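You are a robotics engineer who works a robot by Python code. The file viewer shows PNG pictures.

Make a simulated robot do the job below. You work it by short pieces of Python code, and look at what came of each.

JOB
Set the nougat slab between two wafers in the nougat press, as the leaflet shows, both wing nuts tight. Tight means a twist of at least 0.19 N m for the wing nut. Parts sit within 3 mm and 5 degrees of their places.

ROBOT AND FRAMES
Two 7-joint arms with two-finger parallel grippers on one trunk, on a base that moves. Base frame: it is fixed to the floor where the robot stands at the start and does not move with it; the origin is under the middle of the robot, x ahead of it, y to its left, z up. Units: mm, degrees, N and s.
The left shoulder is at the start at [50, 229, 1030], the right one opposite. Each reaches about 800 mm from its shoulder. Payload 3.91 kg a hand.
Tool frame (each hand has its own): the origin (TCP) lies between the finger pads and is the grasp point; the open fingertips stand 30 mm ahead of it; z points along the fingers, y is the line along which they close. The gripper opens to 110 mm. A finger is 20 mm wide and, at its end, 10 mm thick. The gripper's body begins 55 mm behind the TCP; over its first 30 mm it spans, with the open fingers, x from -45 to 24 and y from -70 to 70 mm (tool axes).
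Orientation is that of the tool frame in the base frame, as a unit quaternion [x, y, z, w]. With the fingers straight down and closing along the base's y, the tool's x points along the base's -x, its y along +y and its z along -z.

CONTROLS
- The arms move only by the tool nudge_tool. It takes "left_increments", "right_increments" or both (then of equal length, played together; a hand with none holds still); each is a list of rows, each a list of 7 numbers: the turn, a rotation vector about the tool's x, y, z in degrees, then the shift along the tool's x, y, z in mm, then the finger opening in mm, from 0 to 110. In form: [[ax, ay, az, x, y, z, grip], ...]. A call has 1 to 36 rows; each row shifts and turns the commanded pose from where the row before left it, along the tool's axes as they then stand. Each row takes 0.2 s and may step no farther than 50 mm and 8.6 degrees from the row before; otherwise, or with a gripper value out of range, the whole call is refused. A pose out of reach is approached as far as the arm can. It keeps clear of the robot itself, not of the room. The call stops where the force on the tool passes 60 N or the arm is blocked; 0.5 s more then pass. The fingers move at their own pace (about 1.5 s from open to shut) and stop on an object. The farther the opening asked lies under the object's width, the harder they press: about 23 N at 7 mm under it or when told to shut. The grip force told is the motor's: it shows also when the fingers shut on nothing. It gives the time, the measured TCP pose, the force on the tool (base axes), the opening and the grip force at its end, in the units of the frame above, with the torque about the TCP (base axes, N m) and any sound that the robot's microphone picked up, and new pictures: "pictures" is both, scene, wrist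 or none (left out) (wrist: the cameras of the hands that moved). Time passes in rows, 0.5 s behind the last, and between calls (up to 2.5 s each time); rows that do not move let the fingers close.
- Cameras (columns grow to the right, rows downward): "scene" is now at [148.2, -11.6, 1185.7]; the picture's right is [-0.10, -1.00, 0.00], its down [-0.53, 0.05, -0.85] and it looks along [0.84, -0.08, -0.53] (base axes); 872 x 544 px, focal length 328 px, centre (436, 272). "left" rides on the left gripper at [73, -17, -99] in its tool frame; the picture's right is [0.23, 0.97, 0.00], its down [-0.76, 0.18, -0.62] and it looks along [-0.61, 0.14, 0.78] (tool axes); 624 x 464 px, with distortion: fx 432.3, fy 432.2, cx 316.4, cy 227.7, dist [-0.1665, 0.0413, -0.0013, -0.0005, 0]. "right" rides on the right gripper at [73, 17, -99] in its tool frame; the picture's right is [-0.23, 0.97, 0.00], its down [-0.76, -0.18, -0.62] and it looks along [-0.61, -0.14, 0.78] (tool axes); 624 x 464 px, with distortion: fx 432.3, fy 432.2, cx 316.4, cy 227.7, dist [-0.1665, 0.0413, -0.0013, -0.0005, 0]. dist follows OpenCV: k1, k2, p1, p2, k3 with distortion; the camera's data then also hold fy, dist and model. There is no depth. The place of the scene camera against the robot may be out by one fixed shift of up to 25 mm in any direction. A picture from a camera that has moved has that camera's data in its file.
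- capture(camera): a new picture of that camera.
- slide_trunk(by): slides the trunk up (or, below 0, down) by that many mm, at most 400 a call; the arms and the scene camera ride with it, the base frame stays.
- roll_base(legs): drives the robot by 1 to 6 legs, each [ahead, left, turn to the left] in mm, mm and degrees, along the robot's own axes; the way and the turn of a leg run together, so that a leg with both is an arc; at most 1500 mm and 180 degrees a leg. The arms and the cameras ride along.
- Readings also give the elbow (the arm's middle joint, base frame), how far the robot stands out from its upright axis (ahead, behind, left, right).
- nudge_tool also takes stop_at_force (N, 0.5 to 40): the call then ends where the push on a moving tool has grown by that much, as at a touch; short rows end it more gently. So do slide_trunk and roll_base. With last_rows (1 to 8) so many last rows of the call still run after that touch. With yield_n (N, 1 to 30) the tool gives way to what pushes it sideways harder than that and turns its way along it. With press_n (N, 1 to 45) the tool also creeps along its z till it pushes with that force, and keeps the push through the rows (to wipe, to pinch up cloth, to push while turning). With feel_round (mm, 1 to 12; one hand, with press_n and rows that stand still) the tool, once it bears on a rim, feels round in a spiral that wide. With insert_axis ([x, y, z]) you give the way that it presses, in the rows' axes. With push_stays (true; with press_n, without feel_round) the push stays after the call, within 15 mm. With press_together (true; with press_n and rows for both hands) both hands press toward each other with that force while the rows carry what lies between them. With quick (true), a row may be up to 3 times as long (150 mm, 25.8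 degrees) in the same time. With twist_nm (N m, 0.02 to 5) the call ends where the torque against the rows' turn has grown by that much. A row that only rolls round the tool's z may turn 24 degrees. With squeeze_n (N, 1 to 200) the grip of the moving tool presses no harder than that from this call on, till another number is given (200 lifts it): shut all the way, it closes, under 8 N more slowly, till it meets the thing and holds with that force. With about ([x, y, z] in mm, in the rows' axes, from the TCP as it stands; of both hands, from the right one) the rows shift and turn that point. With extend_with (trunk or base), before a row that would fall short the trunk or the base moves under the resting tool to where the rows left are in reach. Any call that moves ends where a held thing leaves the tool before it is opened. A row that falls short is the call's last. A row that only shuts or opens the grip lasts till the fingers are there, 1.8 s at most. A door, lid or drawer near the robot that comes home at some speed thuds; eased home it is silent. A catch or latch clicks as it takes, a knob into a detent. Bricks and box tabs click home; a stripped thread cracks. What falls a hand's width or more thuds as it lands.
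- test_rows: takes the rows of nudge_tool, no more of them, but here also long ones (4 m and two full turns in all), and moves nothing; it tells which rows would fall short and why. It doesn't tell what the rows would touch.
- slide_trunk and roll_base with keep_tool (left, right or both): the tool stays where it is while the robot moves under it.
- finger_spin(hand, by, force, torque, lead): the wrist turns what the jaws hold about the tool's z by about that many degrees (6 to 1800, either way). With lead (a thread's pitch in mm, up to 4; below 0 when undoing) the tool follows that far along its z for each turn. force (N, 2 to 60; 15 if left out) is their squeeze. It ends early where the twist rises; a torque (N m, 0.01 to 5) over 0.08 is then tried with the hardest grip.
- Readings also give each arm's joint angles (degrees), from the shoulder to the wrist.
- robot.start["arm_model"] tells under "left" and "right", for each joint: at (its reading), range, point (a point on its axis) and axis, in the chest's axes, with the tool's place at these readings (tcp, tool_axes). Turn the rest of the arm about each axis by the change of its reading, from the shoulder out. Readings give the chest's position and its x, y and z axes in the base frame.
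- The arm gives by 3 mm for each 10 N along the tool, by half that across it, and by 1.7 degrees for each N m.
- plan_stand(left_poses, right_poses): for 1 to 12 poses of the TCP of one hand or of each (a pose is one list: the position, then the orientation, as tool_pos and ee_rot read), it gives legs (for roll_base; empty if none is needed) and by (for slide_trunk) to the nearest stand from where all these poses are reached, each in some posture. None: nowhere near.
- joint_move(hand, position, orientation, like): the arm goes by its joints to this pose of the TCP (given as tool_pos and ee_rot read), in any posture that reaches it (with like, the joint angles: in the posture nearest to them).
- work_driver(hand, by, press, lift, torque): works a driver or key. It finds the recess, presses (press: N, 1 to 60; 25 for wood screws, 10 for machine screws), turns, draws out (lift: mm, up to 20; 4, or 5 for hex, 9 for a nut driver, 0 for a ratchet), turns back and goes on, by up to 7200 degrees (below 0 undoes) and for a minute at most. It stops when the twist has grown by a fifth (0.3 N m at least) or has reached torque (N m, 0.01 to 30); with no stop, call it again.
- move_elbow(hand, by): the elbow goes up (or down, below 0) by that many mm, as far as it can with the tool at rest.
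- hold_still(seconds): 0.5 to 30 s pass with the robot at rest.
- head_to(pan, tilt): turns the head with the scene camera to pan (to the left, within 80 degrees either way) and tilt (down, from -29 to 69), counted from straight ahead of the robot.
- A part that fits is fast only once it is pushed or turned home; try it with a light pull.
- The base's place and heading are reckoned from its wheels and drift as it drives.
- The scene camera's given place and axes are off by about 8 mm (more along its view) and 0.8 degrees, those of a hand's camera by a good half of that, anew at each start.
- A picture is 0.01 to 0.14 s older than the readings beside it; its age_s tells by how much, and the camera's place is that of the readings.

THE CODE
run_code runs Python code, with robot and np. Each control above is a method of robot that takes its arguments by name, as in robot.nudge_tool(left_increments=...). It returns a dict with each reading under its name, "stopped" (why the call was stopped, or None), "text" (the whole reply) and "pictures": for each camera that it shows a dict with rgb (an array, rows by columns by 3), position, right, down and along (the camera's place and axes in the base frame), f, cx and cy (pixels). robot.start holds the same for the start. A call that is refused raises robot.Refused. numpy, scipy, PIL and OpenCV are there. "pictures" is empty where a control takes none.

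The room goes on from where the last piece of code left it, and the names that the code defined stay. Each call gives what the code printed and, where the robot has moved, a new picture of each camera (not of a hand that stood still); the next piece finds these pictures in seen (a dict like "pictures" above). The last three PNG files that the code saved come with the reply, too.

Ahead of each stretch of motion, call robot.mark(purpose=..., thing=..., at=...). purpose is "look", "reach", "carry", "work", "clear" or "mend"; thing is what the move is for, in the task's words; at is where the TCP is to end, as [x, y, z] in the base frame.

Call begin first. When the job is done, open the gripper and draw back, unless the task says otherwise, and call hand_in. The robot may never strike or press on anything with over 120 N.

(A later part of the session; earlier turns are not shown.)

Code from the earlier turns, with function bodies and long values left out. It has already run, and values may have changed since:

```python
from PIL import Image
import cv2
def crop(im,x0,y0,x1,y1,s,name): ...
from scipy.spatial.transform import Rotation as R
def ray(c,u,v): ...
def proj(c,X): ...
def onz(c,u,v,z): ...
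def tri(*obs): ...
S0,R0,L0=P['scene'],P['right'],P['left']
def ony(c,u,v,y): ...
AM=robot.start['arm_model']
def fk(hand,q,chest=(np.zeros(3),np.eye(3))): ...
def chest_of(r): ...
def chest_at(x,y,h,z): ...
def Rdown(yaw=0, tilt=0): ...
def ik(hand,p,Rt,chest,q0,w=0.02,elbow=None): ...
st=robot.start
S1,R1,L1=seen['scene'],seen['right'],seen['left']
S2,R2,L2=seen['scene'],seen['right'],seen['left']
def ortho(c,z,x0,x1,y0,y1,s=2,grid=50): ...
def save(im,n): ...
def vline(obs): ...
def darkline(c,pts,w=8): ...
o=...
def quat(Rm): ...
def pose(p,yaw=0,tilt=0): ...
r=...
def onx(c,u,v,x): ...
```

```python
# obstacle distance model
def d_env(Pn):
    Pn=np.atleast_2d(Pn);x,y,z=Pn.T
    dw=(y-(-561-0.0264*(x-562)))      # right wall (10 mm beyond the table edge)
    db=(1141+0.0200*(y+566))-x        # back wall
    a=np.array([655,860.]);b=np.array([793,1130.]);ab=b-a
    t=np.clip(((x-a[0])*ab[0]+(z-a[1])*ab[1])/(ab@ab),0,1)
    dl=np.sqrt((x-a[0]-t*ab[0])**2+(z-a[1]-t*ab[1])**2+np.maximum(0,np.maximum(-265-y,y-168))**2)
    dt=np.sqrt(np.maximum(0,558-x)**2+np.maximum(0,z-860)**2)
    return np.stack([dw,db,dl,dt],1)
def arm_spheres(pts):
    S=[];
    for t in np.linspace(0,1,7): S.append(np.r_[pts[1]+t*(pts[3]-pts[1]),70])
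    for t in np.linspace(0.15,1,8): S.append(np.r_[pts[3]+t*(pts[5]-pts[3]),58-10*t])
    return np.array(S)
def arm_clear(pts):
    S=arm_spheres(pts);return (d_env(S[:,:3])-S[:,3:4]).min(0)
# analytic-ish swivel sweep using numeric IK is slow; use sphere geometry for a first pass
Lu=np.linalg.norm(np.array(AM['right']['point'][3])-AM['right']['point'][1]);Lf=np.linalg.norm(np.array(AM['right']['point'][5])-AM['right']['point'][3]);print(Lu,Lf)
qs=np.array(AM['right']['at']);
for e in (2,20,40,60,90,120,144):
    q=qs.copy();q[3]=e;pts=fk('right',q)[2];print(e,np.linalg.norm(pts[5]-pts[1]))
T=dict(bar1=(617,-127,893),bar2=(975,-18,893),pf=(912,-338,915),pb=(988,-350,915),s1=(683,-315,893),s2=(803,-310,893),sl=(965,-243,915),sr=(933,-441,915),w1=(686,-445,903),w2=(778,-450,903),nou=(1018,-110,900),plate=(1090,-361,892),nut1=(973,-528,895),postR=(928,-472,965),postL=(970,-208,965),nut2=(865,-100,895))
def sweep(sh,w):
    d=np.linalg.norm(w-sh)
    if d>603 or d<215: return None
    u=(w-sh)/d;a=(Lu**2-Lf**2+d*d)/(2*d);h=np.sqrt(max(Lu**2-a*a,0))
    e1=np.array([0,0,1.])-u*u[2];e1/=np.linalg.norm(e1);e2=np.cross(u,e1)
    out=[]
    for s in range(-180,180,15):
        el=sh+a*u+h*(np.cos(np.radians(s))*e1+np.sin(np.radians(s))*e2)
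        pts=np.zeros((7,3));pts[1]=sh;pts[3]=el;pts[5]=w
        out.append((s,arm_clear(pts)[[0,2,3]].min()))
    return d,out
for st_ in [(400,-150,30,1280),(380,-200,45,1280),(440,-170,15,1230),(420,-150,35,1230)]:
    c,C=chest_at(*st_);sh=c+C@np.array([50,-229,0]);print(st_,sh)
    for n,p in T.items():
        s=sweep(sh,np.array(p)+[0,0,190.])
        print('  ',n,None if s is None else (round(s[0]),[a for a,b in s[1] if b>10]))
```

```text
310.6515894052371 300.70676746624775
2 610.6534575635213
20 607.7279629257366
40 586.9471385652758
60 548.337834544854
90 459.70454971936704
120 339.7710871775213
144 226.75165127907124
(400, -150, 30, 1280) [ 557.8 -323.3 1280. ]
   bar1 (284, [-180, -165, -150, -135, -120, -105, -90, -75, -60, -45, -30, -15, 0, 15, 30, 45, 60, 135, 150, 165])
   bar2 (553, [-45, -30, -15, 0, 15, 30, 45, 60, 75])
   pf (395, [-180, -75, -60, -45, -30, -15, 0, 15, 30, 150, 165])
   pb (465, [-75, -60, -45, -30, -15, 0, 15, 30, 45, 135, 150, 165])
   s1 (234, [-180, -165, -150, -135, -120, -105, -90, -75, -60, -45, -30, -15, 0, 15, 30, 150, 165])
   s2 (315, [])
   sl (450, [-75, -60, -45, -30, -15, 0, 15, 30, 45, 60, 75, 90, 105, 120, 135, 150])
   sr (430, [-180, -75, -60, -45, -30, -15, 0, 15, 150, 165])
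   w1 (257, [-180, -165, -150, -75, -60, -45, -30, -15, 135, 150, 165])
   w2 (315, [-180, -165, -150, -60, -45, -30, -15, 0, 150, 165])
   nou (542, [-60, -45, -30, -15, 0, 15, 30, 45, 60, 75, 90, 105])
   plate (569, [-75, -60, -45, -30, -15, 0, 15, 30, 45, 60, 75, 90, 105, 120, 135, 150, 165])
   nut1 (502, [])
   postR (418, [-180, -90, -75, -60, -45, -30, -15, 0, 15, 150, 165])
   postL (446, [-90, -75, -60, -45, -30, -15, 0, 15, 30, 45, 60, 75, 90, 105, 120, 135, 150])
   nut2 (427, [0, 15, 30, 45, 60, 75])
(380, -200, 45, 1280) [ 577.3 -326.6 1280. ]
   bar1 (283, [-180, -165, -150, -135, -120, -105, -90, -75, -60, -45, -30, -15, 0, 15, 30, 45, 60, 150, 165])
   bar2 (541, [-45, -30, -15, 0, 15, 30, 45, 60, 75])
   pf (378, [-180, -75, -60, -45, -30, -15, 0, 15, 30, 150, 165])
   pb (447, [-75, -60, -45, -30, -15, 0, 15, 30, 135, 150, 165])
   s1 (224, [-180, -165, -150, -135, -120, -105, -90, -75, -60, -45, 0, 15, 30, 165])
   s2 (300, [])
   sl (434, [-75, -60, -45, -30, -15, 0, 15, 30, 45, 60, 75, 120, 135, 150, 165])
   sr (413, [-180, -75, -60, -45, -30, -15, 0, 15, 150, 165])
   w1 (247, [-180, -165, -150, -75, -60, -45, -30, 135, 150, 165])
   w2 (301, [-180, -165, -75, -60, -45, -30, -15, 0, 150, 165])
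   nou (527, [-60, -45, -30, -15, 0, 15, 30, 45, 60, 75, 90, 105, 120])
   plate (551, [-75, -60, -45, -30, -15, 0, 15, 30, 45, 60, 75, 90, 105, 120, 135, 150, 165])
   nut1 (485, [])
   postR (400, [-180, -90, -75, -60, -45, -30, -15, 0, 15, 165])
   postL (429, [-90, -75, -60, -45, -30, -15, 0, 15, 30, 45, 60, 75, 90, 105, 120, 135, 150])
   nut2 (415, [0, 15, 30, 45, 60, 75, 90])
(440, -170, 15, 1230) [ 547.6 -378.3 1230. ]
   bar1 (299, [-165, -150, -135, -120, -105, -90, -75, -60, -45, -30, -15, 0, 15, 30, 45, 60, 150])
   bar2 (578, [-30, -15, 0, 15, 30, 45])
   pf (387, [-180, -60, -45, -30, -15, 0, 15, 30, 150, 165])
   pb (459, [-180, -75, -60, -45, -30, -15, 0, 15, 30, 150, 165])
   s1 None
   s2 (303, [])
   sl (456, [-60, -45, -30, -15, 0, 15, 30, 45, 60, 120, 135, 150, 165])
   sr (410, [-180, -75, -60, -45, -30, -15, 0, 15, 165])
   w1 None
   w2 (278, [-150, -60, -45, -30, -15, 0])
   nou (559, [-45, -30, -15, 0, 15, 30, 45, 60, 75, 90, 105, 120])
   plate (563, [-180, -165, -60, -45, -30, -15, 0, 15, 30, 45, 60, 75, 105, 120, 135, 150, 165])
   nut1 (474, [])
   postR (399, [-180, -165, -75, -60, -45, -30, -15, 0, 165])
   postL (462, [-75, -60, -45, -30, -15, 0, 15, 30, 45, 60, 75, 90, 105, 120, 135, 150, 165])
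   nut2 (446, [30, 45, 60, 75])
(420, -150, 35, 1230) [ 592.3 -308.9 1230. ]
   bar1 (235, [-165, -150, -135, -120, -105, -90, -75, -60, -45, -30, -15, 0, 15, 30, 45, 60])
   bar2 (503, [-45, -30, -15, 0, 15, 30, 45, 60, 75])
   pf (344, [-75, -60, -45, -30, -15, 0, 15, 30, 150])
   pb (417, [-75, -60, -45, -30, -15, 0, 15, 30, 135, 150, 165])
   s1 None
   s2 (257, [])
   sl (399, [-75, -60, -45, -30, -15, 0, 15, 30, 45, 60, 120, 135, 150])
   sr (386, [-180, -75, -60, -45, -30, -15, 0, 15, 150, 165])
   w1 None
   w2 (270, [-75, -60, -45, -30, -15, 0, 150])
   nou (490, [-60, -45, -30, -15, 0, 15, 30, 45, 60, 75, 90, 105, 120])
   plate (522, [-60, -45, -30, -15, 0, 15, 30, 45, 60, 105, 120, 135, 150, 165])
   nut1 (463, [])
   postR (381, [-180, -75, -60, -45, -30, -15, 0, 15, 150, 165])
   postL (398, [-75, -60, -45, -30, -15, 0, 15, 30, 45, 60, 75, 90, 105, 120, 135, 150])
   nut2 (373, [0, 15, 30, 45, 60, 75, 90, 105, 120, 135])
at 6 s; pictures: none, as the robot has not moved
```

```python
def rot(a,deg):
    a=np.asarray(a,float);a=a/np.linalg.norm(a);t=np.radians(deg);K=np.array([[0,-a[2],a[1]],[a[2],0,-a[0]],[-a[1],a[0],0]])
    return np.eye(3)+np.sin(t)*K+(1-np.cos(t))*K@K
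def unit(v): v=np.asarray(v,float);return v/np.linalg.norm(v)
def sp1(k,p,q):
    pp=p-k*(k@p);qq=q-k*(k@q);return np.degrees(np.arctan2(k@np.cross(pp,qq),pp@qq))
def three(k1,k2,k3,M):
    q=M@k3;out=[]
    a=k1@k2;al=(a*(k2@k3)-k1@q)/(a*a-1);be=(a*(k1@q)-k2@k3)/(a*a-1)
    cr=np.cross(k1,k2);g2=(1-al*al-be*be-2*al*be*a)/(cr@cr)
    for s in (1,-1):
        z=al*k1+be*k2+s*np.sqrt(max(g2,0))*cr
        t2=sp1(k2,k3,z);t1=sp1(k1,z,q)
        M3=(rot(k1,t1)@rot(k2,t2)).T@M;t3=sp1(k3,k2,M3@k2);out.append((t1,t2,t3))
    return out
class Arm:
    def __init__(s,hand):
        m=AM[hand];s.hand=hand;s.at=np.array(m['at']);s.k=[unit(a) for a in m['axis']];s.p=np.array(m['point']);s.rg=np.array(m['range'])
        s.R0=R.from_matrix(np.array(m['tool_axes']).T).as_matrix();s.wt=s.R0.T@(s.p[5]-np.array(m['tcp']))
        s.q4=np.linspace(8,144,400);s.d4=np.array([np.linalg.norm(rot(s.k[3],a-s.at[3])@(s.p[5]-s.p[3])+s.p[3]-s.p[1]) for a in s.q4])
        i=s.d4.argmax();s.q4=s.q4[i:];s.d4=s.d4[i:]
    def solve(s,p,Rt,chest,sw):
        c,C=chest;p=C.T@(np.array(p,float)-c);Rt=C.T@Rt
        w=p+Rt@s.wt-s.p[1];d=np.linalg.norm(w)
        if d>s.d4[0] or d<s.d4[-1]: return []
        q4=np.interp(d,s.d4[::-1],s.q4[::-1]);R4=rot(s.k[3],q4-s.at[3])
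        w0=R4@(s.p[5]-s.p[3])+s.p[3]-s.p[1];e0=s.p[3]-s.p[1]
        u0=unit(w0);v0=unit(e0-u0*(u0@e0));u=w/d
        e1=unit(np.array([0,0,1.])-u*u[2]);v=np.cos(np.radians(sw))*e1+np.sin(np.radians(sw))*np.cross(u,e1)
        Rs=np.stack([u,v,np.cross(u,v)],1)@np.stack([u0,v0,np.cross(u0,v0)],1).T
        Rw=(Rs@R4).T@Rt@s.R0.T;out=[]
        for a in three(*s.k[:3],Rs):
            for b in three(*s.k[4:],Rw):
                q=s.at+np.r_[a,q4-s.at[3],b];mid=s.rg.mean(1);q=(q-mid+180)%360-180+mid
                out.append((q,min((q-s.rg[:,0]).min(),(s.rg[:,1]-q).min())))
        return out
    def swivel(s,pts):
        u=unit(pts[5]-pts[1]);e1=unit(np.array([0,0,1.])-u*u[2]);e=pts[3]-pts[1];return np.degrees(np.arctan2(e@np.cross(u,e1),e@e1))
AR,AL=Arm('right'),Arm('left')
def swsets(arm,p,Rt,ch,step=10,ignore7=True):
    out=[]
    for sw in range(-180,180,step):
        for q,m in arm.solve(p,Rt,ch,sw):
            mm=min((q-arm.rg[:,0])[:6].min(),(arm.rg[:,1]-q)[:6].min()) if ignore7 else m
            if mm>3 and q[5]*(-1)>0:
                out.append((sw,q,mm,arm_clear(fk(arm.hand,q,ch)[2])[[0,2,3]].min()))
    return out
for st_ in [(400,-100,15,1280),(400,-150,30,1280),(380,-100,45,1280),(380,-100,60,1280),(380,-150,60,1280)]:
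    ch=chest_at(*st_);print(st_,ch[0]+ch[1]@np.array([50,-229,0]))
    for n,p in T.items():
        print('  ',n,' '.join('%d%s(%d)'%(sw,'B' if q[1]>90 else 'A',cl) for sw,q,mm,cl in swsets(AR,p,Rdown(0),ch) if cl>-15))
```

```text
-12) 90B(-12) 100A(-3) 100B(-3) 110A(11) 110B(11) 120A(32) 120B(32) 130A(59) 140A(51)
   pb -90A(5) -80A(33) -70A(60) -60A(82) -50A(99) -40A(113) -30A(118) -20A(123) -20B(123) -10A(126) -10B(126) 10B(130) 20B(122) 30A(93) 30B(93) 40B(68) 50B(46) 60B(30) 70B(19) 80A(13) 80B(13) 90A(14) 100A(20) 110A(32) 120A(50) 120B(50) 130A(72) 130B(72) 140A(63) 150A(39) 160A(6)
   s1 
   s2 -30A(-12) -20A(-6) -20B(-6) -10A(-2) -10B(-2) 0A(1) 0B(1) 10A(6) 10B(5) 20A(6) 20B(6) 30B(6) 40B(6) 50B(-1) 100A(-12) 100B(-12) 110A(6) 120A(6) 130A(6) 140A(4) 150A(0)
   sl -90A(-10) -80A(24) -70A(52) -60A(71) -50A(84) -40A(93) -30A(98) 10B(103) 20B(101) 30B(96) 40B(91) 50B(86) 60B(70) 70A(54) 80A(45) 90A(42) 100A(45) 110A(44) 120A(38) 130A(29) 140A(16) 150A(-2)
   sr -90A(9) -80A(38) -70A(63) -60A(81) -50A(81) -40A(81) -30A(81) -30B(81) -20A(81) -20B(81) -10A(81) -10B(81) 10A(81) 10B(81) 20B(60) 30B(35) 40B(13) 50B(-3) 100A(-10) 100B(-10) 110A(3) 110B(4) 120A(23) 120B(23) 130A(47) 140A(74) 150A(77) 160A(43)
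   w1 -90A(-11) -80A(19) -70A(47) -60A(71) -50A(71) -40A(71) -40B(71) -30A(71) -30B(71) -20B(59) -10B(31) 0B(8) 10B(-11) 110A(71) 120A(71) 130A(71) 140A(71) 150A(71)
   w2 -90A(-6) -80A(14) -70A(37) -60A(58) -50A(68) -40A(68) -40B(68) -30A(68) -30B(68) -20A(68) -20B(68) -10A(68) -10B(68) 0B(54) 10B(26) 20B(1) 110A(22) 120A(49) 130A(68) 140A(68) 150A(68)
   nou -80A(8) -70A(32) -60A(53) -50A(73) -40A(88) 50A(86) 60A(72) 70A(56) 80A(38) 90A(19) 100A(2) 110A(-11)
   plate -90A(1) -80A(17) -70A(33) -60A(47) -50A(59) -40A(68) 40A(84) 50A(81) 60A(77) 70A(73) 80A(67) 90A(61) 100A(53) 110A(43) 120A(33) 130A(22) 140A(9) 150A(-5)
   nut1 -180A(-4) -170A(-8) -90A(-4) -80A(-4) -70A(-4) -60A(-4) -50A(-4) -40A(-4) -30A(-4) -20A(-4) 20B(-4) 30B(-4) 40B(-4) 50B(-4) 60B(-4) 70B(-7) 80A(-7) 80B(-7) 90A(-4) 90B(-4) 100A(-4) 100B(-4) 110A(-4) 110B(-4) 120A(-4) 120B(-4) 130A(-4) 130B(-4) 140A(-4) 140B(-3) 150A(-4) 150B(-3) 160A(-4) 170A(-4)
   postR -100A(2) -90A(32) -80A(50) -70A(50) -60A(50) -50A(50) -40A(50) -40B(50) -30A(50) -30B(50) -20A(50) -20B(50) -10A(50) -10B(50) 10B(50) 20B(50) 30B(27) 40B(6) 50B(-11) 110A(-9) 110B(-9) 120A(8) 120B(8) 130A(30) 130B(30) 140A(50)
   postL -100A(-11) -90A(18) -80A(48) -70A(73) -60A(91) -50A(103) -40A(112) -30A(116) 10B(123) 20B(121) 30B(118) 40B(115) 50B(108) 60B(87) 70B(70) 80A(59) 90A(54) 100A(54) 110A(41) 120A(28) 130A(17)
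   nut2 -50A(-10) 60A(23) 70A(19) 80A(11) 90A(-4)
(380, -100, 60, 1280) [ 603.3 -171.2 1280. ]
   bar1 
   bar2 -80A(-8) -70A(13) -60A(34) -50A(54) -40A(69) 20B(111) 60A(75) 70A(55) 80A(33) 90A(4)
   pf -90A(12) -80A(43) -70A(66) -60A(70) -50A(73) -40A(75) -40B(75) -30A(78) -30B(78) -20A(79) -20B(79) -10A(81) -10B(81) 10B(82) 20B(82) 30B(81) 40B(67) 50B(47) 60B(33) 70B(25) 80B(24) 100A(40) 110A(58) 120A(51) 130A(42) 140A(27)
   pb -100A(-10) -90A(18) -80A(41) -70A(63) -60A(82) -50A(98) -40A(110) -30A(119) -30B(119) -20A(127) -20B(127) -10A(129) -10B(129) 10B(129) 20B(127) 30B(114) 40B(91) 50B(72) 60B(58) 70B(49) 80B(46) 90B(48) 100A(56) 100B(56) 110A(70) 110B(70) 120A(67) 130A(53) 140A(31) 150A(2)
   s1 -170A(34) -160A(15) -50A(1) -40A(17) -40B(17) -30B(35) -20B(43)
   s2 -50A(-13) -40A(-9) -30A(-6) -30B(-6) -20A(-3) -20B(-3) -10B(0) 0B(2) 10B(5) 20B(6) 30B(6) 40B(6) 50B(6) 110A(6) 120A(4) 130A(0) 140A(-4) 150A(-8)
   sl -90A(2) -80A(35) -70A(66) -60A(88) -50A(101) -40A(107) -30A(109) -30B(109) -20A(110) -20B(110) -10A(110) -10B(110) 10A(106) 10B(106) 20B(103) 30B(97) 40B(90) 50B(82) 60B(74) 70B(64) 80B(54) 90B(44) 100A(35) 100B(35) 110A(28) 110B(27) 120A(20) 120B(20) 130A(8) 140A(-7)
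   sr -100A(-2) -90A(20) -80A(42) -70A(63) -60A(81) -50A(81) -40A(81) -40B(81) -30A(81) -30B(81) -20A(81) -20B(81) -10B(81) 10B(81) 20B(81) 30B(66) 40B(48) 50B(34) 60B(25) 70B(21) 80B(21) 110A(53) 120A(72) 130A(81) 140A(68) 150A(39) 160A(5)
   w1 -70A(53) -60A(71) -60B(71) -50B(71) 140A(71) 150A(71)
   w2 -100A(-11) -90A(11) -80A(29) -70A(48) -60A(63) -50A(68) -50B(68) -40A(68) -40B(68) -30B(68) -20B(68) -10B(68) 10B(57) 20B(39) 110A(68) 120A(68) 130A(68) 140A(68) 150A(68)
   nou -80A(14) -70A(47) -60A(74) -50A(95) -40A(109) -30A(118) 10B(125) 20B(121) 30B(114) 40B(106) 50B(93) 60B(75) 70A(57) 80A(36) 90A(13) 100A(-8)
   plate -100A(-1) -90A(12) -80A(26) -70A(40) -60A(52) -50A(63) -40A(72) 20B(85) 30B(81) 40B(76) 70A(56) 80A(48) 80B(48) 90A(38) 90B(38) 100A(26) 100B(26) 110A(15) 110B(15) 120A(3) 120B(3) 130A(-9) 130B(-9)
   nut1 -100A(-7) -50A(-4) -40A(-4) -40B(-4) -30B(-4) -20B(-4) 30B(-4) 40B(-4) 50B(-4) 60B(-4) 70B(-4) 80B(-4) 90B(-4) 100A(-4) 100B(-4) 110A(-4) 110B(-4) 120A(-4) 120B(-4) 130A(-4) 130B(-4) 140A(-4) 150A(-4) 160A(-4) 160B(-4) 170A(-4) 170B(-4)
   postR -110A(-8) -100A(15) -90A(37) -80A(50) -70A(50) -60A(50) -50A(50) -50B(50) -40A(50) -40B(50) -30A(50) -30B(50) -20B(50) -10B(50) 10B(50) 20B(50) 30B(50) 40B(45) 50B(31) 60B(21) 70B(16) 110A(40) 120A(50) 130A(50) 140A(50)
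   postL -90A(18) -80A(58) -70A(89) -60A(108) -50A(117) -40A(121) -30A(124) -20A(125) -20B(125) -10A(126) -10B(126) 10A(125) 10B(125) 20B(123) 30B(120) 40B(115) 50B(107) 60B(96) 70B(83) 80B(69) 90B(55) 100A(40) 100B(40) 110A(23) 110B(23) 120A(9) 120B(9) 130A(0) 130B(0)
   nut2 -60A(-10) -50A(2) 0B(25) 10B(26) 20B(27) 30B(27) 40B(27) 50B(27) 60B(23) 80A(5) 90A(-14)
(380, -150, 60, 1280) [ 603.3 -221.2 1280. ]
   bar1 
   bar2 -70A(4) -60A(25) -50A(44) -40A(60) 60A(73) 70A(53) 80A(33) 90A(12) 100A(-13)
   pf -90A(5) -80A(39) -70A(60) -60A(66) -50A(71) -40A(75) -30A(78) -30B(78) -20A(81) -20B(81) -10A(84) -10B(84) 10B(86) 20B(86) 30B(67) 40B(38) 50B(15) 60B(-2) 70B(-13) 90B(-14) 100A(-4) 110A(12) 120A(34) 130A(60) 140A(49)
   pb -90A(11) -80A(41) -70A(64) -60A(84) -50A(101) -40A(113) -30A(122) -30B(122) -20A(130) -20B(130) -10A(134) -10B(134) 10B(137) 20B(117) 30B(87) 40B(61) 50B(39) 60B(22) 70B(11) 80B(6) 90B(7) 100A(14) 100B(14) 110A(28) 110B(28) 120A(46) 120B(47) 130A(70) 140A(57) 150A(31)
   s1 
   s2 -40A(-11) -30A(-6) -30B(-6) -20A(-3) -20B(-3) -10A(0) -10B(0) 0A(4) 0B(4) 10B(6) 20B(6) 30B(6) 40B(6) 50B(-7) 110A(6) 120A(6) 130A(6) 140A(3) 150A(-1)
   sl -90A(-9) -80A(29) -70A(63) -60A(82) -50A(94) -40A(101) -30A(106) -20A(109) -20B(109) -10A(110) -10B(110) 10A(109) 10B(109) 20A(106) 20B(106) 30B(103) 40B(98) 50B(86) 60B(63) 70B(47) 80B(37) 90A(34) 90B(34) 100A(38) 100B(38) 110A(49) 110B(49) 120A(42) 120B(42) 130A(33) 140A(19) 150A(0)
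   sr -100A(-8) -90A(19) -80A(43) -70A(65) -60A(81) -50A(81) -40A(81) -40B(81) -30A(81) -30B(81) -20A(81) -20B(81) -10B(81) 10B(81) 20B(55) 30B(30) 40B(8) 50B(-7) 100A(-9) 110A(6) 120A(27) 130A(51) 140A(80) 150A(67)
   w1 -70A(61) -60A(71) -50A(71) -50B(71) -40B(71)
   w2 -90A(10) -80A(30) -70A(50) -60A(68) -50A(68) -50B(68) -40A(68) -40B(68) -30B(68) -20B(68) -10B(68) 0B(45) 10B(19) 20B(-2) 110A(40) 120A(68) 130A(68) 140A(68) 150A(68)
   nou -80A(12) -70A(40) -60A(63) -50A(84) -40A(100) 10B(123) 20B(119) 30B(112) 40B(103) 60A(76) 70A(59) 80A(43) 90A(26) 100A(11) 110A(-4)
   plate -100A(-7) -90A(12) -80A(27) -70A(42) -60A(56) -50A(69) -40A(80) -30A(88) 20A(99) 20B(99) 30B(97) 40B(94) 50B(90) 70A(74) 80A(70) 90A(64) 100A(55) 100B(55) 110A(46) 110B(46) 120A(36) 120B(36) 130A(26) 130B(26) 140A(11) 140B(11) 150A(-6)
   nut1 -180A(-4) -100A(-5) -90A(-4) -80A(-4) -70A(-4) -60A(-4) -50A(-4) -40A(-4) -30A(-4) -30B(-4) -20B(-4) 20B(-4) 30B(-4) 40B(-4) 50B(-4) 60B(-10) 70B(-13) 80B(-12) 90B(-8) 100A(-4) 100B(-4) 110A(-4) 120A(-4) 130A(-4) 140A(-4) 150A(-4) 160A(-4) 170A(-4)
   postR -100A(12) -90A(37) -80A(50) -70A(50) -60A(50) -50A(50) -50B(50) -40A(50) -40B(50) -30A(50) -30B(50) -20A(50) -20B(50) -10B(50) 10B(50) 20B(50) 30B(25) 40B(3) 50B(-13) 110A(-6) 120A(12) 130A(35)
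   postL -90A(15) -80A(53) -70A(80) -60A(99) -50A(110) -40A(117) -30A(122) -20A(124) -10A(125) -10B(125) 10A(125) 10B(125) 20A(125) 20B(125) 30B(123) 40B(119) 50B(105) 60B(80) 70B(62) 80B(51) 90A(46) 90B(46) 100A(49) 100B(49) 110A(47) 110B(47) 120A(34) 120B(34) 130A(23) 130B(23)
   nut2 -50A(-7) 10B(25) 20B(27) 30B(28) 40B(29) 50B(29) 70A(26) 80A(21) 90A(8) 100A(-5) 110A(-10)
at 6 s; pictures: none, as the robot has not moved
```

```python
def ivs(l,step=10):
    l=sorted(set(l));o=[]
    for a in l:
        if o and a-o[-1][1]<=step:o[-1][1]=a
        else:o.append([a,a])
    return ' '.join('%d..%d'%tuple(i) for i in o)
def report(arm,st_,sgn,br='A'):
    ch=chest_at(*st_);print(arm.hand,st_,ch[0]+ch[1]@arm.p[1]);s=''
    for n,p in T.items():
        l=[]
        for sw in range(-130,140,10):
            for q,m in arm.solve(p,Rdown(0),ch,sw):
                mm=min((q-arm.rg[:,0])[:6].min(),(arm.rg[:,1]-q)[:6].min())
                if mm>4 and q[5]*sgn>0 and (q[1]<90)==(br=='A'):
                    if arm_clear(fk(arm.hand,q,ch)[2])[[0,2,3]].min()>(-8 if n in('s2','nut1') else 15): l.append(sw)
        s+='%s[%s] '%(n,ivs(l))
    print('   ',s)
for st_ in [(400,-230,-30,1280),(380,-230,-45,1280),(380,-230,-60,1280),(365,-250,-75,1280)]:
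    report(AL,st_,1)
for st_ in [(400,-150,30,1280),(380,-130,45,1280),(365,-130,45,1280)]:
    report(AR,st_,-1);report(AR,st_,-1,'B')
```

```text
left (400, -230, -30, 1280) [ 557.8  -56.7 1280. ]
    bar1[] bar2[-70..-60 40..70] pf[-80..-50] pb[-80..-50] s1[] s2[] sl[-80..-50] sr[-80..-40] w1[-70..-40] w2[-60..-40] nou[-80..-50 50..70] plate[] nut1[] postR[-90..-40] postL[-90..-60] nut2[] 
left (380, -230, -45, 1280) [ 577.3 -103.4 1280. ]
    bar1[] bar2[-70..-70 30..80] pf[-80..-50] pb[-80..-50 50..60] s1[] s2[] sl[-80..-60 50..70] sr[-80..-50] w1[-70..-50] w2[-70..-50] nou[-80..-60 40..80] plate[-50..-40] nut1[] postR[-90..-50] postL[-90..-70 40..80] nut2[] 
left (380, -230, -60, 1280) [ 603.3 -158.8 1280. ]
    bar1[] bar2[0..80] pf[-80..-70 50..70] pb[-90..-60 40..130] s1[] s2[] sl[-80..-70 40..110] sr[-90..-60 50..60 130..130] w1[-80..-60] w2[-80..-60] nou[-20..80] plate[-80..-50 40..100] nut1[-90..-50 50..130] postR[-100..-60 40..50] postL[-90..-90 10..110] nut2[-10..-10 10..60] 
left (365, -250, -75, 1280) [ 599.1 -239.  1280. ]
    bar1[] bar2[30..80] pf[-30..-20 20..40 120..130] pb[-80..-80 20..50 110..130] s1[] s2[] sl[-10..130] sr[-90..-70 130..130] w1[-80..-70] w2[-80..-70] nou[10..100] plate[-80..-50 40..130] nut1[-90..-50 40..40 110..130] postR[-90..-80 130..130] postL[0..130] nut2[30..80] 
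right (400, -150, 30, 1280) [ 557.8 -323.3 1280. ]
    bar1[60..60] bar2[50..80] pf[-70..-50] pb[-80..-40] s1[] s2[] sl[-50..-50 60..80 110..130] sr[-80..-40] w1[-70..-60 -20..-20 130..130] w2[-70..-40] nou[-50..-50 50..100] plate[-70..-50 40..130] nut1[-90..-40] postR[-90..-10] postL[60..130] nut2[50..80] 
right (400, -150, 30, 1280) [ 557.8 -323.3 1280. ]
    bar1[] bar2[] pf[20..30] pb[] s1[] s2[] sl[] sr[10..20] w1[-20..-20] w2[-20..0] nou[] plate[] nut1[] postR[10..10] postL[] nut2[] 
right (380, -130, 45, 1280) [ 577.3 -256.6 1280. ]
    bar1[] bar2[-60..-50 50..80] pf[-80..-10 20..30 130..130] pb[-80..-20 120..130] s1[] s2[20..30 120..130] sl[-80..-40 70..130] sr[-80..-10 10..10 130..130] w1[-80..-30 110..130] w2[-70..-10 120..130] nou[-70..-40 50..90] plate[-80..-40 50..130] nut1[-90..-20 120..130] postR[-90..-10] postL[-90..-30 80..130] nut2[60..80] 
right (380, -130, 45, 1280) [ 577.3 -256.6 1280. ]
    bar1[] bar2[] pf[-20..-10 10..40] pb[-10..-10 10..50] s1[] s2[-10..40] sl[10..60] sr[-20..-10 10..30] w1[-40..-20] w2[-30..0] nou[] plate[] nut1[20..30 120..130] postR[-40..-10 10..20] postL[10..70] nut2[] 
right (365, -130, 45, 1280) [ 562.3 -256.6 1280. ]
    bar1[] bar2[-50..-50 50..80] pf[-80..-20 30..30 130..130] pb[-80..-30 110..130] s1[] s2[20..30 120..130] sl[-80..-40 70..130] sr[-80..-10 10..10 130..130] w1[-70..-20 110..130] w2[-70..-10 130..130] nou[-70..-40 50..90] plate[-70..-50 40..130] nut1[-90..-20 120..130] postR[-90..-10] postL[-90..-30 70..130] nut2[60..70] 
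right (365, -130, 45, 1280) [ 562.3 -256.6 1280. ]
    bar1[] bar2[] pf[-20..-10 10..40 130..130] pb[-10..-10 10..60] s1[] s2[-10..50] sl[10..50] sr[-20..-10 10..30 130..130] w1[-40..-10] w2[-30..10] nou[] plate[] nut1[20..40 120..130] postR[-30..-10 10..20] postL[10..60] nut2[]
at 6 s; pictures: none, as the robot has not moved
```

```python
np.set_printoptions(precision=0,suppress=True,linewidth=170)
def Rtool(yaw,pitch=0,roll=0):
    return Rdown(yaw)@R.from_euler('y',pitch,degrees=True).as_matrix()@R.from_euler('x',roll,degrees=True).as_matrix()
def show(n,p,Rt,ch,sw,br='A'):
    for q,m in AR.solve(p,Rt,ch,sw):
        if (q[1]<90)==(br=='A') and q[5]<0:
            pts=fk('right',q,ch)[2];print('%6s'%n,sw,q,'m%d'%m,'el',pts[3],'cl',arm_clear(pts))
ch=chest_at(365,-130,48,1280)
print(Rtool(-9,0,-10)[:,2]*100)
for n,yw,rl in [('pf',-99,0),('pb',-99,0),('bar2',4,0),('s1',-9,-12),('s2',-9,-12),('sl',-9,0),('sr',-9,0),('w1',-91,0),('w2',-91,0),('nou',-9,0),('plate',-91,0),('nut1',-90,0),('postR',-90,0),('postL',-90,0)]:
    show(n,T[n],Rtool(yw,0,rl),ch,-55)
ch0=chest_at(290,-40,0,1280)
for sw in (-70,-50,-30,0,30,50,70,90):
    show('bar1',T['bar1'],Rtool(-85),ch0,sw);show('bar1B',T['bar1'],Rtool(-85),ch0,sw,'B')
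print(AR.swivel(fk('right',r['right_joint angles'] if 'right_joint angles' in r else st['right_joint angles'])[2]))
```

```text
[  3.  17. -98.]
    pf -55 [ 98.  22. 129. 107. -85. -48.  19.] m18 el [ 853. -125. 1309.] cl [184. 186.  58. 197.]
    pb -55 [ 96.  28. 128.  88. -98. -50.  36.] m19 el [ 865. -153. 1295.] cl [174. 109.  92. 197.]
  bar2 -55 [  91.  -11.  131.   76. -103.  -51.  -16.] m12 el [ 741.   12. 1270.] cl [245. 129.  24. 175.]
    s1 -55 [  91.   44.  150.  139.  -48.  -62. -137.] m-2 el [ 879. -234. 1266.] cl [162. 199.   1. 171.]
    s2 -55 [  95.   27.  138.  124.  -64.  -59. -101.] m9 el [ 862. -145. 1290.] cl [170. 217. -13. 171.]
    sl -55 [ 97.  10. 130.  97. -92. -49. -47.] m17 el [ 822.  -68. 1303.] cl [245. 134.  72. 197.]
    sr -55 [ 98.  40. 126.  93. -95. -49. -72.] m21 el [ 877. -219. 1299.] cl [ 82. 162.  93. 197.]
    w1 -55 [103.  60. 129. 129. -58. -49. -60.] m14 el [ 869. -324. 1299.] cl [ 71. 207.  84. 185.]
    w2 -55 [100.  48. 128. 118. -71. -47. -32.] m18 el [ 878. -260. 1303.] cl [ 69. 199.  65. 185.]
   nou -55 [  91.    2.  131.   76. -104.  -51.  -15.] m16 el [ 793.  -32. 1274.] cl [245.  84.  57. 182.]
 plate -55 [  83.   40.  134.   50. -114.  -57.   54.] m13 el [ 876. -220. 1239.] cl [166.   7.  50. 174.]
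  nut1 -55 [  88.   56.  132.   67. -107.  -53.   20.] m15 el [ 873. -306. 1262.] cl [ -4. 121.  71. 177.]
 postR -55 [ 106.   42.  116.   95. -101.  -53.    8.] m31 el [ 875. -235. 1332.] cl [ 51. 167. 115. 247.]
 postL -55 [103.   3. 126. 100. -98. -52.  42.] m21 el [ 797.  -43. 1336.] cl [245. 130.  93. 247.]
  bar1 -70 [ 73. -77. 110. 113. -69. -58.  42.] m-54 el [ 420.   29. 1248.] cl [216. 485.  87. 175.]
  bar1 -70 [-107. -103.  -70.  113.  -69.  -58.   42.] m-79 el [ 420.   29. 1248.] cl [216. 485.  87. 175.]
  bar1 -50 [110. -65. 158. 113. -76. -42.  36.] m-42 el [ 474.   10. 1310.] cl [216. 485.  87. 175.]
  bar1 -50 [ -70. -115.  -22.  113.  -76.  -42.   36.] m-91 el [ 474.   10. 1310.] cl [216. 485.  87. 175.]
  bar1 -30 [117. -49. 175. 113. -81. -25.  30.] m-28 el [ 530.  -35. 1356.] cl [216. 485.  87. 175.]
 bar1B -30 [-63. 229.  -5. 113. -81. -25.  30.] m-82 el [ 530.  -35. 1356.] cl [216. 485.  87. 175.]
  bar1 0 [ 116.  -25. -169.  113.    2.   -0.  -69.] m-21 el [ 601. -135. 1383.] cl [216. 479.  87. 175.]
 bar1B 0 [-64. 205.  11. 113.   2.  -0. -69.] m-57 el [ 601. -135. 1383.] cl [216. 479.  87. 175.]
  bar1 30 [ 107.   -2. -153.  113.   81.  -25. -165.] m-6 el [ 641. -252. 1356.] cl [216. 436.  87. 175.]
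 bar1B 30 [ -73.  182.   27.  113.   81.  -25. -165.] m-34 el [ 641. -252. 1356.] cl [216. 436.  87. 175.]
  bar1 50 [  98.   12. -141.  113.   76.  -42. -171.] m0 el [ 645. -323. 1309.] cl [170. 431.  87. 175.]
 bar1B 50 [ -82.  168.   39.  113.   76.  -42. -171.] m-20 el [ 645. -323. 1310.] cl [170. 431.  87. 175.]
  bar1 70 [  86.   24. -126.  113.   69.  -58. -178.] m-6 el [ 629. -378. 1248.] cl [114. 446.  87. 175.]
 bar1B 70 [ -94.  156.   54.  113.   69.  -58. -178.] m-28 el [ 629. -378. 1248.] cl [114. 446.  87. 175.]
  bar1 90 [  69.   31. -107.  113.   62.  -74.  174.] m-2 el [ 596. -412. 1177.] cl [ 80. 478.  87. 175.]
 bar1B 90 [-111.  149.   73.  113.   62.  -74.  174.] m-44 el [ 596. -412. 1177.] cl [ 80. 478.  87. 175.]
64.35799776932139
at 6 s; pictures: none, as the robot has not moved
```

```python
def best(p,Rt,ch,sws=range(-90,41,5),br='A'):
    b=None
    for sw in sws:
        for q,m in AR.solve(p,Rt,ch,sw):
            if (q[1]<90)==(br=='A') and q[5]<0 and q[2]>0:
                cl=arm_clear(fk('right',q,ch)[2]).min()
                sc=min(m,cl/2+8)
                if b is None or sc>b[0]: b=(sc,sw,q,m,cl)
    return 'none' if b is None else 'sw%d %s m%d cl%d'%b[1:]
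for st_ in [(365,-130,48,1280),(350,-100,50,1280),(340,-60,55,1280),(260,-60,55,1280),(290,-40,55,1280)]:
    ch=chest_at(*st_);print(st_,ch[0]+ch[1]@AR.p[1])
    for pitch in (0,-15,15):
        print('  bar1',pitch,Rtool(-85,pitch)[:,2]*100,best(T['bar1'],Rtool(-85,pitch),ch))
    for n,yw,rl in [('s1',-9,-12),('w1',-91,0),('bar2',4,0),('plate',-91,0)]:
        print('  ',n,best(T[n],Rtool(yw,0,rl),ch))
    print('   plate low',best(T['plate'],Rtool(-91),chest_at(*st_[:3],1200)))
```

```text
(365, -130, 48, 1280) [ 569. -246. 1280.]
  bar1 0 [   0.    0. -100.] sw-30 [102. -47. 173. 142. -22. -46.  14.] m-25 cl87
  bar1 -15 [  2. -26. -97.] sw-30 [110. -53. 177. 136. -49. -26.  45.] m-30 cl88
  bar1 15 [ -2.  26. -97.] none
   s1 sw-30 [ 113.   63.  142.  139.  -44.  -45. -158.] m5 cl52
   w1 sw-60 [ 96.  57. 132. 129. -58. -53. -57.] m14 cl70
   bar2 sw-55 [  91.  -11.  131.   76. -103.  -51.  -16.] m12 cl23
   plate sw-55 [  83.   40.  134.   50. -114.  -57.   54.] m13 cl7
   plate low sw-35 [ 107.   42.  134.   61. -136.  -53.   57.] m13 cl7
(350, -100, 50, 1280) [ 558. -209. 1280.]
  bar1 0 [   0.    0. -100.] none
  bar1 -15 [  2. -26. -97.] sw-30 [102. -44. 172. 140. -33. -29.  22.] m-24 cl88
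  bar1 15 [ -2.  26. -97.] none
   s1 sw-40 [ 111.   63.  134.  134.  -57.  -47. -146.] m9 cl39
   w1 sw-55 [107.  65. 122. 123. -66. -47. -54.] m21 cl71
   bar2 sw-60 [ 89.  -7. 127.  78. -97. -53. -23.] m16 cl17
   plate sw-60 [  76.   48.  135.   39. -112.  -61.   55.] m12 cl7
   plate low sw-35 [ 104.   51.  134.   52. -138.  -57.   57.] m12 cl7
(340, -60, 55, 1280) [ 556. -150. 1280.]
  bar1 0 [   0.    0. -100.] none
  bar1 -15 [  2. -26. -97.] none
  bar1 15 [ -2.  26. -97.] none
   s1 sw-50 [ 111.   70.  124.  126.  -70.  -52. -136.] m17 cl23
   w1 sw-55 [121.  77. 104. 112. -77. -47. -47.] m31 cl70
   bar2 sw-60 [ 89.   3. 128.  84. -94. -52. -34.] m19 cl27
   plate sw-80 [ 53.  61. 136.  21. -96. -69.  58.] m10 cl1
   plate low sw-35 [ 102.   65.  135.   41. -140.  -62.   56.] m11 cl7
(260, -60, 55, 1280) [ 476. -150. 1280.]
  bar1 0 [   0.    0. -100.] sw-75 [ 80. -19. 142. 141. -38. -67.   3.] m3 cl87
  bar1 -15 [  2. -26. -97.] sw-60 [ 88. -26. 147. 138. -43. -42.  13.] m-2 cl88
  bar1 15 [ -2.  26. -97.] sw-90 [ 72. -11. 138. 139. -38. -90.  -4.] m4 cl80
   s1 sw-40 [ 120.   64.  120.  118.  -80.  -44. -117.] m26 cl47
   w1 sw-45 [129.  72. 103. 104. -91. -39. -28.] m39 cl71
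   bar2 sw-55 [  87.   17.  131.   58. -111.  -55.  -19.] m16 cl9
   plate none
   plate low none
(290, -40, 55, 1280) [ 506. -130. 1280.]
  bar1 0 [   0.    0. -100.] none
  bar1 -15 [  2. -26. -97.] sw-60 [ 85. -25. 152. 142. -31. -46.   4.] m-4 cl88
  bar1 15 [ -2.  26. -97.] sw0 [127.  73. 144. 142. -23. -37. -99.] m2 cl54
   s1 sw-45 [ 118.   68.  118.  119.  -79.  -48. -122.] m25 cl37
   w1 sw-50 [127.  75. 100. 104. -88. -43. -33.] m40 cl71
   bar2 sw-55 [  89.   14.  131.   71. -105.  -52.  -28.] m16 cl23
   plate none
   plate low none
at 6 s; pictures: none, as the robot has not moved
```

```python
def hand_spheres(p,Rt,op=60):
    L=[(0,0,20,12+op/2*0),(0,op/2+6,20,12),(0,-op/2-6,20,12),(0,op/2+8,-20,13),(0,-op/2-8,-20,13)]
    for y in(-45,0,45):
        for x in(-28,8): L.append((x,y,-72,20))
    L+=[(0,0,-110,48),(0,0,-150,46),(73,17,-104,28),(45,10,-115,28)]
    L=np.array(L,float);return np.c_[L[:,:3]@Rt.T+p,L[:,3]]
def all_clear(q,ch,op=60):
    p,Rt,pts=fk('right',q,ch);H=hand_spheres(p,Rt,op)
    return np.minimum(arm_clear(pts),(d_env(H[:,:3])-H[:,3:4]).min(0))
for st_ in [(230,-40,52,1280),(200,-40,52,1280),(220,0,52,1280),(200,-20,55,1280)]:
    ch=chest_at(*st_);print(st_,ch[0]+ch[1]@AR.p[1])
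    print('  grasp',best(T['bar1'],Rtool(-85),ch))
    print('  look',best((610,-40,1030),Rtool(-85),ch))
    print('  lift',best((620,-200,1050),Rtool(-85),ch))
W=chest_at(365,-90,52,1280)
for n,yw,rl in [('pf',-99,0),('pb',-99,0),('bar2',4,0),('s1',-9,-12),('s2',-9,-12),('sl',-9,0),('w1',-91,0),('nou',-9,0),('plate',-91,0),('nut1',-90,0),('postR',-90,0),('postL',-90,0)]:
    print(n,best(T[n],Rtool(yw,0,rl),W))
```

```text
(230, -40, 52, 1280) [ 441. -142. 1280.]
  grasp sw-75 [ 81. -16. 137. 136. -45. -65.   3.] m7 cl87
  look none
  lift none
(200, -40, 52, 1280) [ 411. -142. 1280.]
  grasp sw-70 [ 85. -10. 136. 132. -51. -61.   3.] m10 cl87
  look sw-40 [129. -19. 144. 143. -86. -38.  29.] m0 cl155
  lift none
(220, 0, 52, 1280) [ 431. -102. 1280.]
  grasp sw-90 [ 72. -12. 130. 135. -46. -75.   2.] m9 cl87
  look none
  lift none
(200, -20, 55, 1280) [ 416. -110. 1280.]
  grasp sw-90 [ 72. -11. 128. 133. -48. -75.   6.] m11 cl87
  look none
  lift none
pf sw-80 [ 81.  25. 120. 104. -74. -67.  17.] m27 cl35
pb sw-75 [ 82.  32. 119.  86. -85. -64.  30.] m27 cl47
bar2 sw-60 [ 90.  -7. 128.  85. -94. -52. -29.] m16 cl24
s1 sw-50 [ 103.   66.  136.  134.  -59.  -54. -145.] m10 cl23
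s2 sw-15 [ 144.   64.  116.  121.  -78.  -24. -122.] m23 cl27
sl sw-75 [ 84.  13. 119.  98. -80. -64. -54.] m28 cl46
w1 sw-60 [102.  70. 123. 121. -67. -51. -55.] m22 cl69
nou sw-70 [ 85.   4. 120.  82. -88. -60. -27.] m26 cl38
plate sw-60 [  78.   50.  134.   47. -110.  -60.   49.] m12 cl7
nut1 sw-90 [ 55.  58. 131.  57. -80. -72.  19.] m15 cl-4
postR sw-80 [ 83.  48. 113.  88. -86. -72.   5.] m34 cl50
postL sw-70 [ 93.   8. 116. 102. -87. -64.  32.] m31 cl79
at 6 s; pictures: none, as the robot has not moved
```

```python
def getq(p,Rt,ch,sw):
    for q,m in AR.solve(p,Rt,ch,sw):
        if q[1]<90 and q[5]<0 and q[2]>0: return q,m
    return None,None
qn=np.array([3.0, 139.5, 31.0, 89.5, 145.0, -112.6, 24.7])
for st_ in [(150,-10,52,1280),(130,-30,52,1280)]:
    ch=chest_at(*st_);print(st_,ch[0]+ch[1]@AR.p[1])
    print('  grasp',best(T['bar1'],Rtool(-85),ch))
    print('  look',best((610,-45,1010),Rtool(-85),ch))
    print('  lift',best((620,-200,980),Rtool(-85),ch))
    print('  out',best((640,-360,1030),Rtool(-95),ch))
ch=chest_at(140,-15,52,1280)
q1,m=getq((610,-45,1010),Rtool(-85),ch,-60);print(q1,m)
qa=qn.copy()
p0=fk('right',qn,ch)[0];p1=fk('right',q1,ch)[0]
for t in np.linspace(0,1,11):
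    q=qn+(q1-qn)*t;p,Rt,pts=fk('right',q,ch);u=unit(p1-p0)
    print(p,pts[3],all_clear(q,ch,110),int(np.linalg.norm(np.cross(p-p0,u))))
```

```text
(150, -10, 52, 1280) [ 361. -112. 1280.]
  grasp sw-80 [ 79.  -5. 127. 124. -58. -67.   8.] m18 cl87
  look sw-50 [117. -12. 132. 135. -85. -47.  22.] m8 cl146
  lift sw-90 [ 80.   6. 111. 130. -70. -82.  -2.] m14 cl124
  out sw-85 [ 88.  40. 101. 111. -85. -81.  -4.] m32 cl117
(130, -30, 52, 1280) [ 341. -132. 1280.]
  grasp sw-75 [ 83.  -5. 127. 120. -62. -62.  13.] m17 cl87
  look sw-45 [120. -11. 135. 130. -91. -43.  30.] m12 cl146
  lift sw-90 [ 80.   2. 109. 127. -71. -81.   5.] m16 cl124
  out sw-85 [ 88.  36. 101. 110. -85. -81.   0.] m33 cl133
[109. -18. 125. 133. -84. -57.  26.] 5.112467807797003
[ 580.   29. 1464.] [ 506. -232. 1523.] [257. 500. 343. 398.] 0
[ 625.  -13. 1508.] [ 531. -293. 1462.] [197. 460. 349. 398.] 68
[ 662.  -78. 1567.] [ 559. -322. 1386.] [169. 422. 281. 398.] 149
[ 687. -183. 1611.] [ 590. -314. 1310.] [178. 398. 206. 373.] 258
[ 706. -316. 1595.] [ 619. -271. 1247.] [145. 381. 140. 317.] 384
[ 731. -429. 1497.] [ 642. -200. 1208.] [ 82. 363. 100. 278.] 480
[ 760. -466. 1336.] [ 651. -112. 1200.] [ 80. 347.  88. 270.] 496
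[ 776. -402. 1170.] [ 641.  -21. 1220.] [122. 325.  99. 236.] 415
[ 757. -269. 1053.] [ 606.   61. 1263.] [245. 329.  -7. 128.] 270
[ 694. -131. 1006.] [ 546.  122. 1317.] [369. 383. -10.  97.] 117
[ 610.  -45. 1010.] [ 465.  159. 1367.] [369. 466.  33. 118.] 0
at 6 s; pictures: none, as the robot has not moved
```

```python
def winB(p,Rt,ch,mcl=15):
    l=[];b=None
    for sw in range(-80,90,10):
        for q,m in AR.solve(p,Rt,ch,sw):
            mm=min((q-AR.rg[:,0])[:6].min(),(AR.rg[:,1]-q)[:6].min())
            if q[1]>96 and q[5]<0 and mm>4:
                cl=arm_clear(fk('right',q,ch)[2])[[0,2,3]].min()
                if cl>mcl:
                    l.append(sw)
                    if b is None or abs(sw-15)<abs(b[0]-15): b=(sw,q)
    return ivs(l),b
TT=[('pf',-99,0),('pb',-99,0),('bar2',4,0),('s1',-9,-12),('s2',-9,-12),('sl',-9,0),('sr',-9,0),('w1',-91,0),('w2',-91,0),('nou',-9,0),('plate',-91,0),('nut1',-90,0),('postR',-90,0),('postL',-90,0),('nut2',0,0)]
for st_ in [(365,-150,80,1200),(365,-190,80,1240),(365,-150,70,1200)]:
    ch=chest_at(*st_);print(st_,ch[0]+ch[1]@AR.p[1])
    for n,yw,rl in TT:
        print('  ',n,*winB(T[n],Rtool(yw,0,rl),ch,-8 if n=='nut1' else 15))
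```

```text
(365, -150, 80, 1200) [ 599. -141. 1200.]
   pf -60..-10 10..10 (10, array([  34.,  139., -123.,  110.,  152.,  -21.,   90.]))
   pb -60..-20 20..40 (20, array([  44.,  135., -121.,   92.,  145.,  -35.,   96.]))
   bar2 -10..-10 10..60 (10, array([-26., 128., -46., 103., 155., -23.,  35.]))
   s1  None
   s2 -20..0 (0, array([  37.,  141., -140.,  126., -135.,  -14.,  -82.]))
   sl -50..-10 10..60 (10, array([  19.,  131., -102.,  108.,  154.,  -23.,   15.]))
   sr -60..-20 (-20, array([  26.,  123., -143.,   90., -146.,  -36.,  -57.]))
   w1  None
   w2  None
   nou -40..-10 10..60 (10, array([ -9., 123., -68.,  97., 158., -27.,  30.]))
   plate -50..-20 20..70 (20, array([  57.,  118., -130.,   59.,  154.,  -50.,   80.]))
   nut1 -60..-60 30..30 (30, array([  73.,  142., -139.,   59.,  142.,  -53.,   62.]))
   postR -70..-70 (-70, array([ -28.,  101., -133.,   87., -101.,  -72.,    1.]))
   postL -50..-10 10..70 (10, array([ 11., 138., -92., 111., 159., -28.,  98.]))
   nut2 -20..50 (10, array([ -9., 130., -67., 130.,  87.,  -9.,  97.]))
(365, -190, 80, 1240) [ 599. -181. 1240.]
   pf -50..-10 10..30 (10, array([  35.,  131., -121.,  112.,  140.,  -15.,  107.]))
   pb -50..-10 10..60 (10, array([  35.,  125., -120.,   94.,  158.,  -26.,   93.]))
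   bar2 -10..-10 10..70 (10, array([-42., 125., -32.,  96., 154., -22.,  40.]))
   s1  None
   s2 -30..10 (10, array([  49.,  139., -140.,  128.,  -66.,   -1., -150.]))
   sl -40..-10 10..80 (10, array([ 14., 123., -96., 107., 147., -18.,  27.]))
   sr -60..-10 10..20 (10, array([  48.,  134., -137.,   94.,  158.,  -26.,  -12.]))
   w1  None
   w2 -60..-60 (-60, array([  -5.,   99., -138.,  116.,  -81.,  -53.,  -35.]))
   nou -30..-10 10..80 (10, array([-23., 118., -54.,  93., 157., -25.,  36.]))
   plate -40..-20 20..80 (20, array([  60.,  113., -132.,   61.,  152.,  -45.,   85.]))
   nut1 30..30 (30, array([  75.,  140., -141.,   66.,  138.,  -46.,   70.]))
   postR -70..-20 (-20, array([  22.,  125., -140.,   93., -145.,  -36.,   23.]))
   postL -50..-10 10..80 (10, array([  6., 130., -85., 110., 154., -23., 108.]))
   nut2 -10..70 (10, array([-26., 125., -50., 125.,  68.,  -9., 124.]))
(365, -150, 70, 1200) [ 597. -181. 1200.]
   pf -50..-10 10..50 (10, array([  20.,  133., -103.,  114.,  149.,  -19.,  100.]))
   pb -50..-10 10..80 (10, array([ 17., 126., -99.,  97., 160., -30.,  91.]))
   bar2 10..60 (10, array([-43., 136., -26.,  99., 157., -25.,  38.]))
   s1  None
   s2 -20..0 20..20 (20, array([  43.,  143., -125.,  131.,  114.,  -10.,   28.]))
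   sl -40..-10 10..80 (10, array([ -0., 128., -77., 110., 153., -22.,  22.]))
   sr -60..-10 10..40 (10, array([  34.,  132., -120.,   97.,  160.,  -29.,  -13.]))
   w1 -70..-60 (-60, array([  -5.,  105., -141.,  129.,  -80.,  -55.,  -56.]))
   w2 -60..-10 (-10, array([  27.,  135., -139.,  120., -137.,  -14.,   -5.]))
   nou -20..-10 10..60 (10, array([-30., 127., -42.,  95., 159., -28.,  35.]))
   plate -40..-20 20..80 (20, array([  32.,  110., -103.,   64.,  153.,  -47.,   86.]))
   nut1 -60..-20 20..60 (20, array([  58.,  129., -133.,   70.,  152.,  -45.,   64.]))
   postR -60..-20 20..20 (20, array([  40.,  142., -118.,   95.,  148.,  -40.,   72.]))
   postL -10..-10 10..80 (10, array([ -4., 137., -70., 112., 158., -28., 104.]))
   nut2 10..60 (10, array([-28., 136., -41., 128.,  99.,  -9.,  94.]))
at 6 s; pictures: none, as the robot has not moved
```

```python
import time
def winB2(p,Rt,ch,mcl=15):
    l=[]
    for sw in range(-70,90,10):
        s=AR.solve(p,Rt,ch,sw)
        for q,m in s:
            mm=min((q-AR.rg[:,0])[:4].min(),(AR.rg[:,1]-q)[:4].min())
            if q[1]>97 and q[5]<=0 and mm>4:
                cl=arm_clear(fk('right',q,ch)[2])[[0,2,3]].min()
                if cl>mcl: l.append(sw)
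    return l
t0=time.time();res=[]
key=[t for t in TT if t[0] in('pf','bar2','s1','s2','sr','w1','w2','nou','plate','nut1','postR','postL')]
for y in (-160,-100,-40):
  for h in (50,60,70):
    for z in (1160,1220,1280):
        ch=chest_at(365,y,h,z)
        w=[len(winB2(T[n],Rtool(yw,0,rl),ch,-8 if n=='nut1' else 15)) for n,yw,rl in key]
        print(y,h,z,w)
print([k[0] for k in key],time.time()-t0)
```

```text
-160 50 1160 [4, 1, 0, 4, 6, 0, 6, 5, 9, 8, 5, 7]
-160 50 1220 [6, 0, 0, 6, 7, 0, 6, 2, 6, 7, 7, 6]
-160 50 1280 [7, 0, 0, 5, 6, 3, 4, 0, 0, 6, 7, 6]
-160 60 1160 [7, 4, 0, 5, 10, 0, 7, 5, 12, 10, 11, 7]
-160 60 1220 [9, 3, 0, 6, 8, 7, 7, 7, 11, 9, 9, 9]
-160 60 1280 [8, 0, 3, 7, 8, 3, 6, 0, 2, 9, 8, 10]
-160 70 1160 [9, 5, 0, 2, 8, 1, 6, 7, 12, 11, 7, 7]
-160 70 1220 [11, 7, 0, 5, 10, 2, 7, 10, 12, 12, 9, 10]
-160 70 1280 [11, 4, 0, 7, 10, 0, 2, 6, 9, 4, 10, 12]
-100 50 1160 [6, 3, 0, 6, 11, 6, 7, 4, 9, 14, 11, 7]
-100 50 1220 [8, 1, 0, 6, 9, 7, 8, 5, 5, 12, 10, 8]
-100 50 1280 [9, 0, 5, 6, 8, 6, 7, 0, 0, 11, 9, 8]
-100 60 1160 [14, 4, 0, 3, 13, 5, 7, 6, 11, 14, 11, 8]
-100 60 1220 [13, 6, 6, 7, 14, 4, 8, 8, 11, 14, 13, 9]
-100 60 1280 [12, 0, 3, 9, 13, 2, 8, 6, 0, 5, 13, 11]
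-100 70 1160 [9, 6, 0, 2, 8, 0, 4, 8, 6, 6, 8, 8]
-100 70 1220 [10, 9, 0, 4, 11, 0, 2, 11, 12, 5, 10, 13]
-100 70 1280 [10, 5, 0, 3, 11, 0, 0, 10, 3, 8, 11, 13]
-40 50 1160 [12, 4, 0, 6, 14, 6, 8, 6, 4, 14, 15, 8]
-40 50 1220 [13, 4, 8, 8, 13, 8, 9, 7, 3, 12, 14, 9]
-40 50 1280 [12, 0, 5, 9, 12, 8, 10, 0, 0, 2, 13, 10]
-40 60 1160 [12, 5, 4, 2, 13, 2, 6, 8, 0, 13, 12, 8]
-40 60 1220 [13, 7, 3, 5, 14, 2, 8, 10, 8, 6, 14, 11]
-40 60 1280 [12, 5, 1, 7, 13, 0, 2, 6, 0, 8, 14, 13]
-40 70 1160 [7, 7, 0, 0, 9, 0, 0, 11, 0, 6, 4, 14]
-40 70 1220 [9, 10, 0, 3, 5, 1, 0, 11, 1, 4, 4, 14]
-40 70 1280 [10, 9, 0, 0, 3, 2, 1, 11, 4, 0, 3, 13]
['pf', 'bar2', 's1', 's2', 'sr', 'w1', 'w2', 'nou', 'plate', 'nut1', 'postR', 'postL'] 11.957027196884155
at 6 s; pictures: none, as the robot has not moved
```

```python
def showB(n,p,Rt,ch,sw=30):
    l=winB2(p,Rt,ch);s=''
    if l:
        a=min(l,key=lambda x:abs(x-sw))
        s=[q for q,m in AR.solve(p,Rt,ch,a) if q[1]>90 and q[5]<0][0]
    print('  ',n,ivs(l),s)
for st_ in [(170,-60,60,1280),(140,-80,60,1280),(200,40,60,1280),(150,-20,60,1280)]:
    ch=chest_at(*st_);print(st_,ch[0]+ch[1]@AR.p[1])
    showB('grasp',T['bar1'],Rtool(-85),ch);showB('look',(615,-45,1010),Rtool(-85),ch);showB('lift',(620,-200,980),Rtool(-85),ch);showB('out',(640,-380,1030),Rtool(-95),ch)
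```

```text
(170, -60, 60, 1280) [ 393. -131. 1280.]
   grasp -10..60 [ -12.  106.  -55.  129.   47.  -31. -158.]
   look 20..80 [ -17.  132.  -30.  139.   85.  -28. -168.]
   lift -20..80 [ 28. 128. -91. 137.  73. -28. 163.]
   out -60..10 [  24.  142. -111.  116.  154.  -23.   73.]
(140, -80, 60, 1280) [ 363. -151. 1280.]
   grasp -10..70 [ -25.  109.  -39.  124.   59.  -28. -164.]
   look 20..80 [ -21.  132.  -25.  132.   96.  -29. -179.]
   lift -10..80 [ 19. 126. -80. 132.  83. -28. 160.]
   out -50..20 [  30.  141. -106.  114.  135.  -29.   93.]
(200, 40, 60, 1280) [ 423.  -31. 1280.]
   grasp -30..60 [  55.  118. -126.  130.   45.  -32.  177.]
   look  
   lift -50..30 [  46.  143. -116.  133.   82.  -28.  131.]
   out -60..0 [  28.  139. -129.  102.  180.  -30.   37.]
(150, -20, 60, 1280) [ 373.  -91. 1280.]
   grasp -20..80 [  18.  108.  -85.  125.   55.  -28. -175.]
   look 20..80 [ -5. 130. -45. 137.  87. -28. 179.]
   lift -40..70 [ 34. 131. -98. 131.  86. -28. 144.]
   out -60..20 [  36.  143. -114.  106.  141.  -33.   79.]
at 6 s; pictures: none, as the robot has not moved
```

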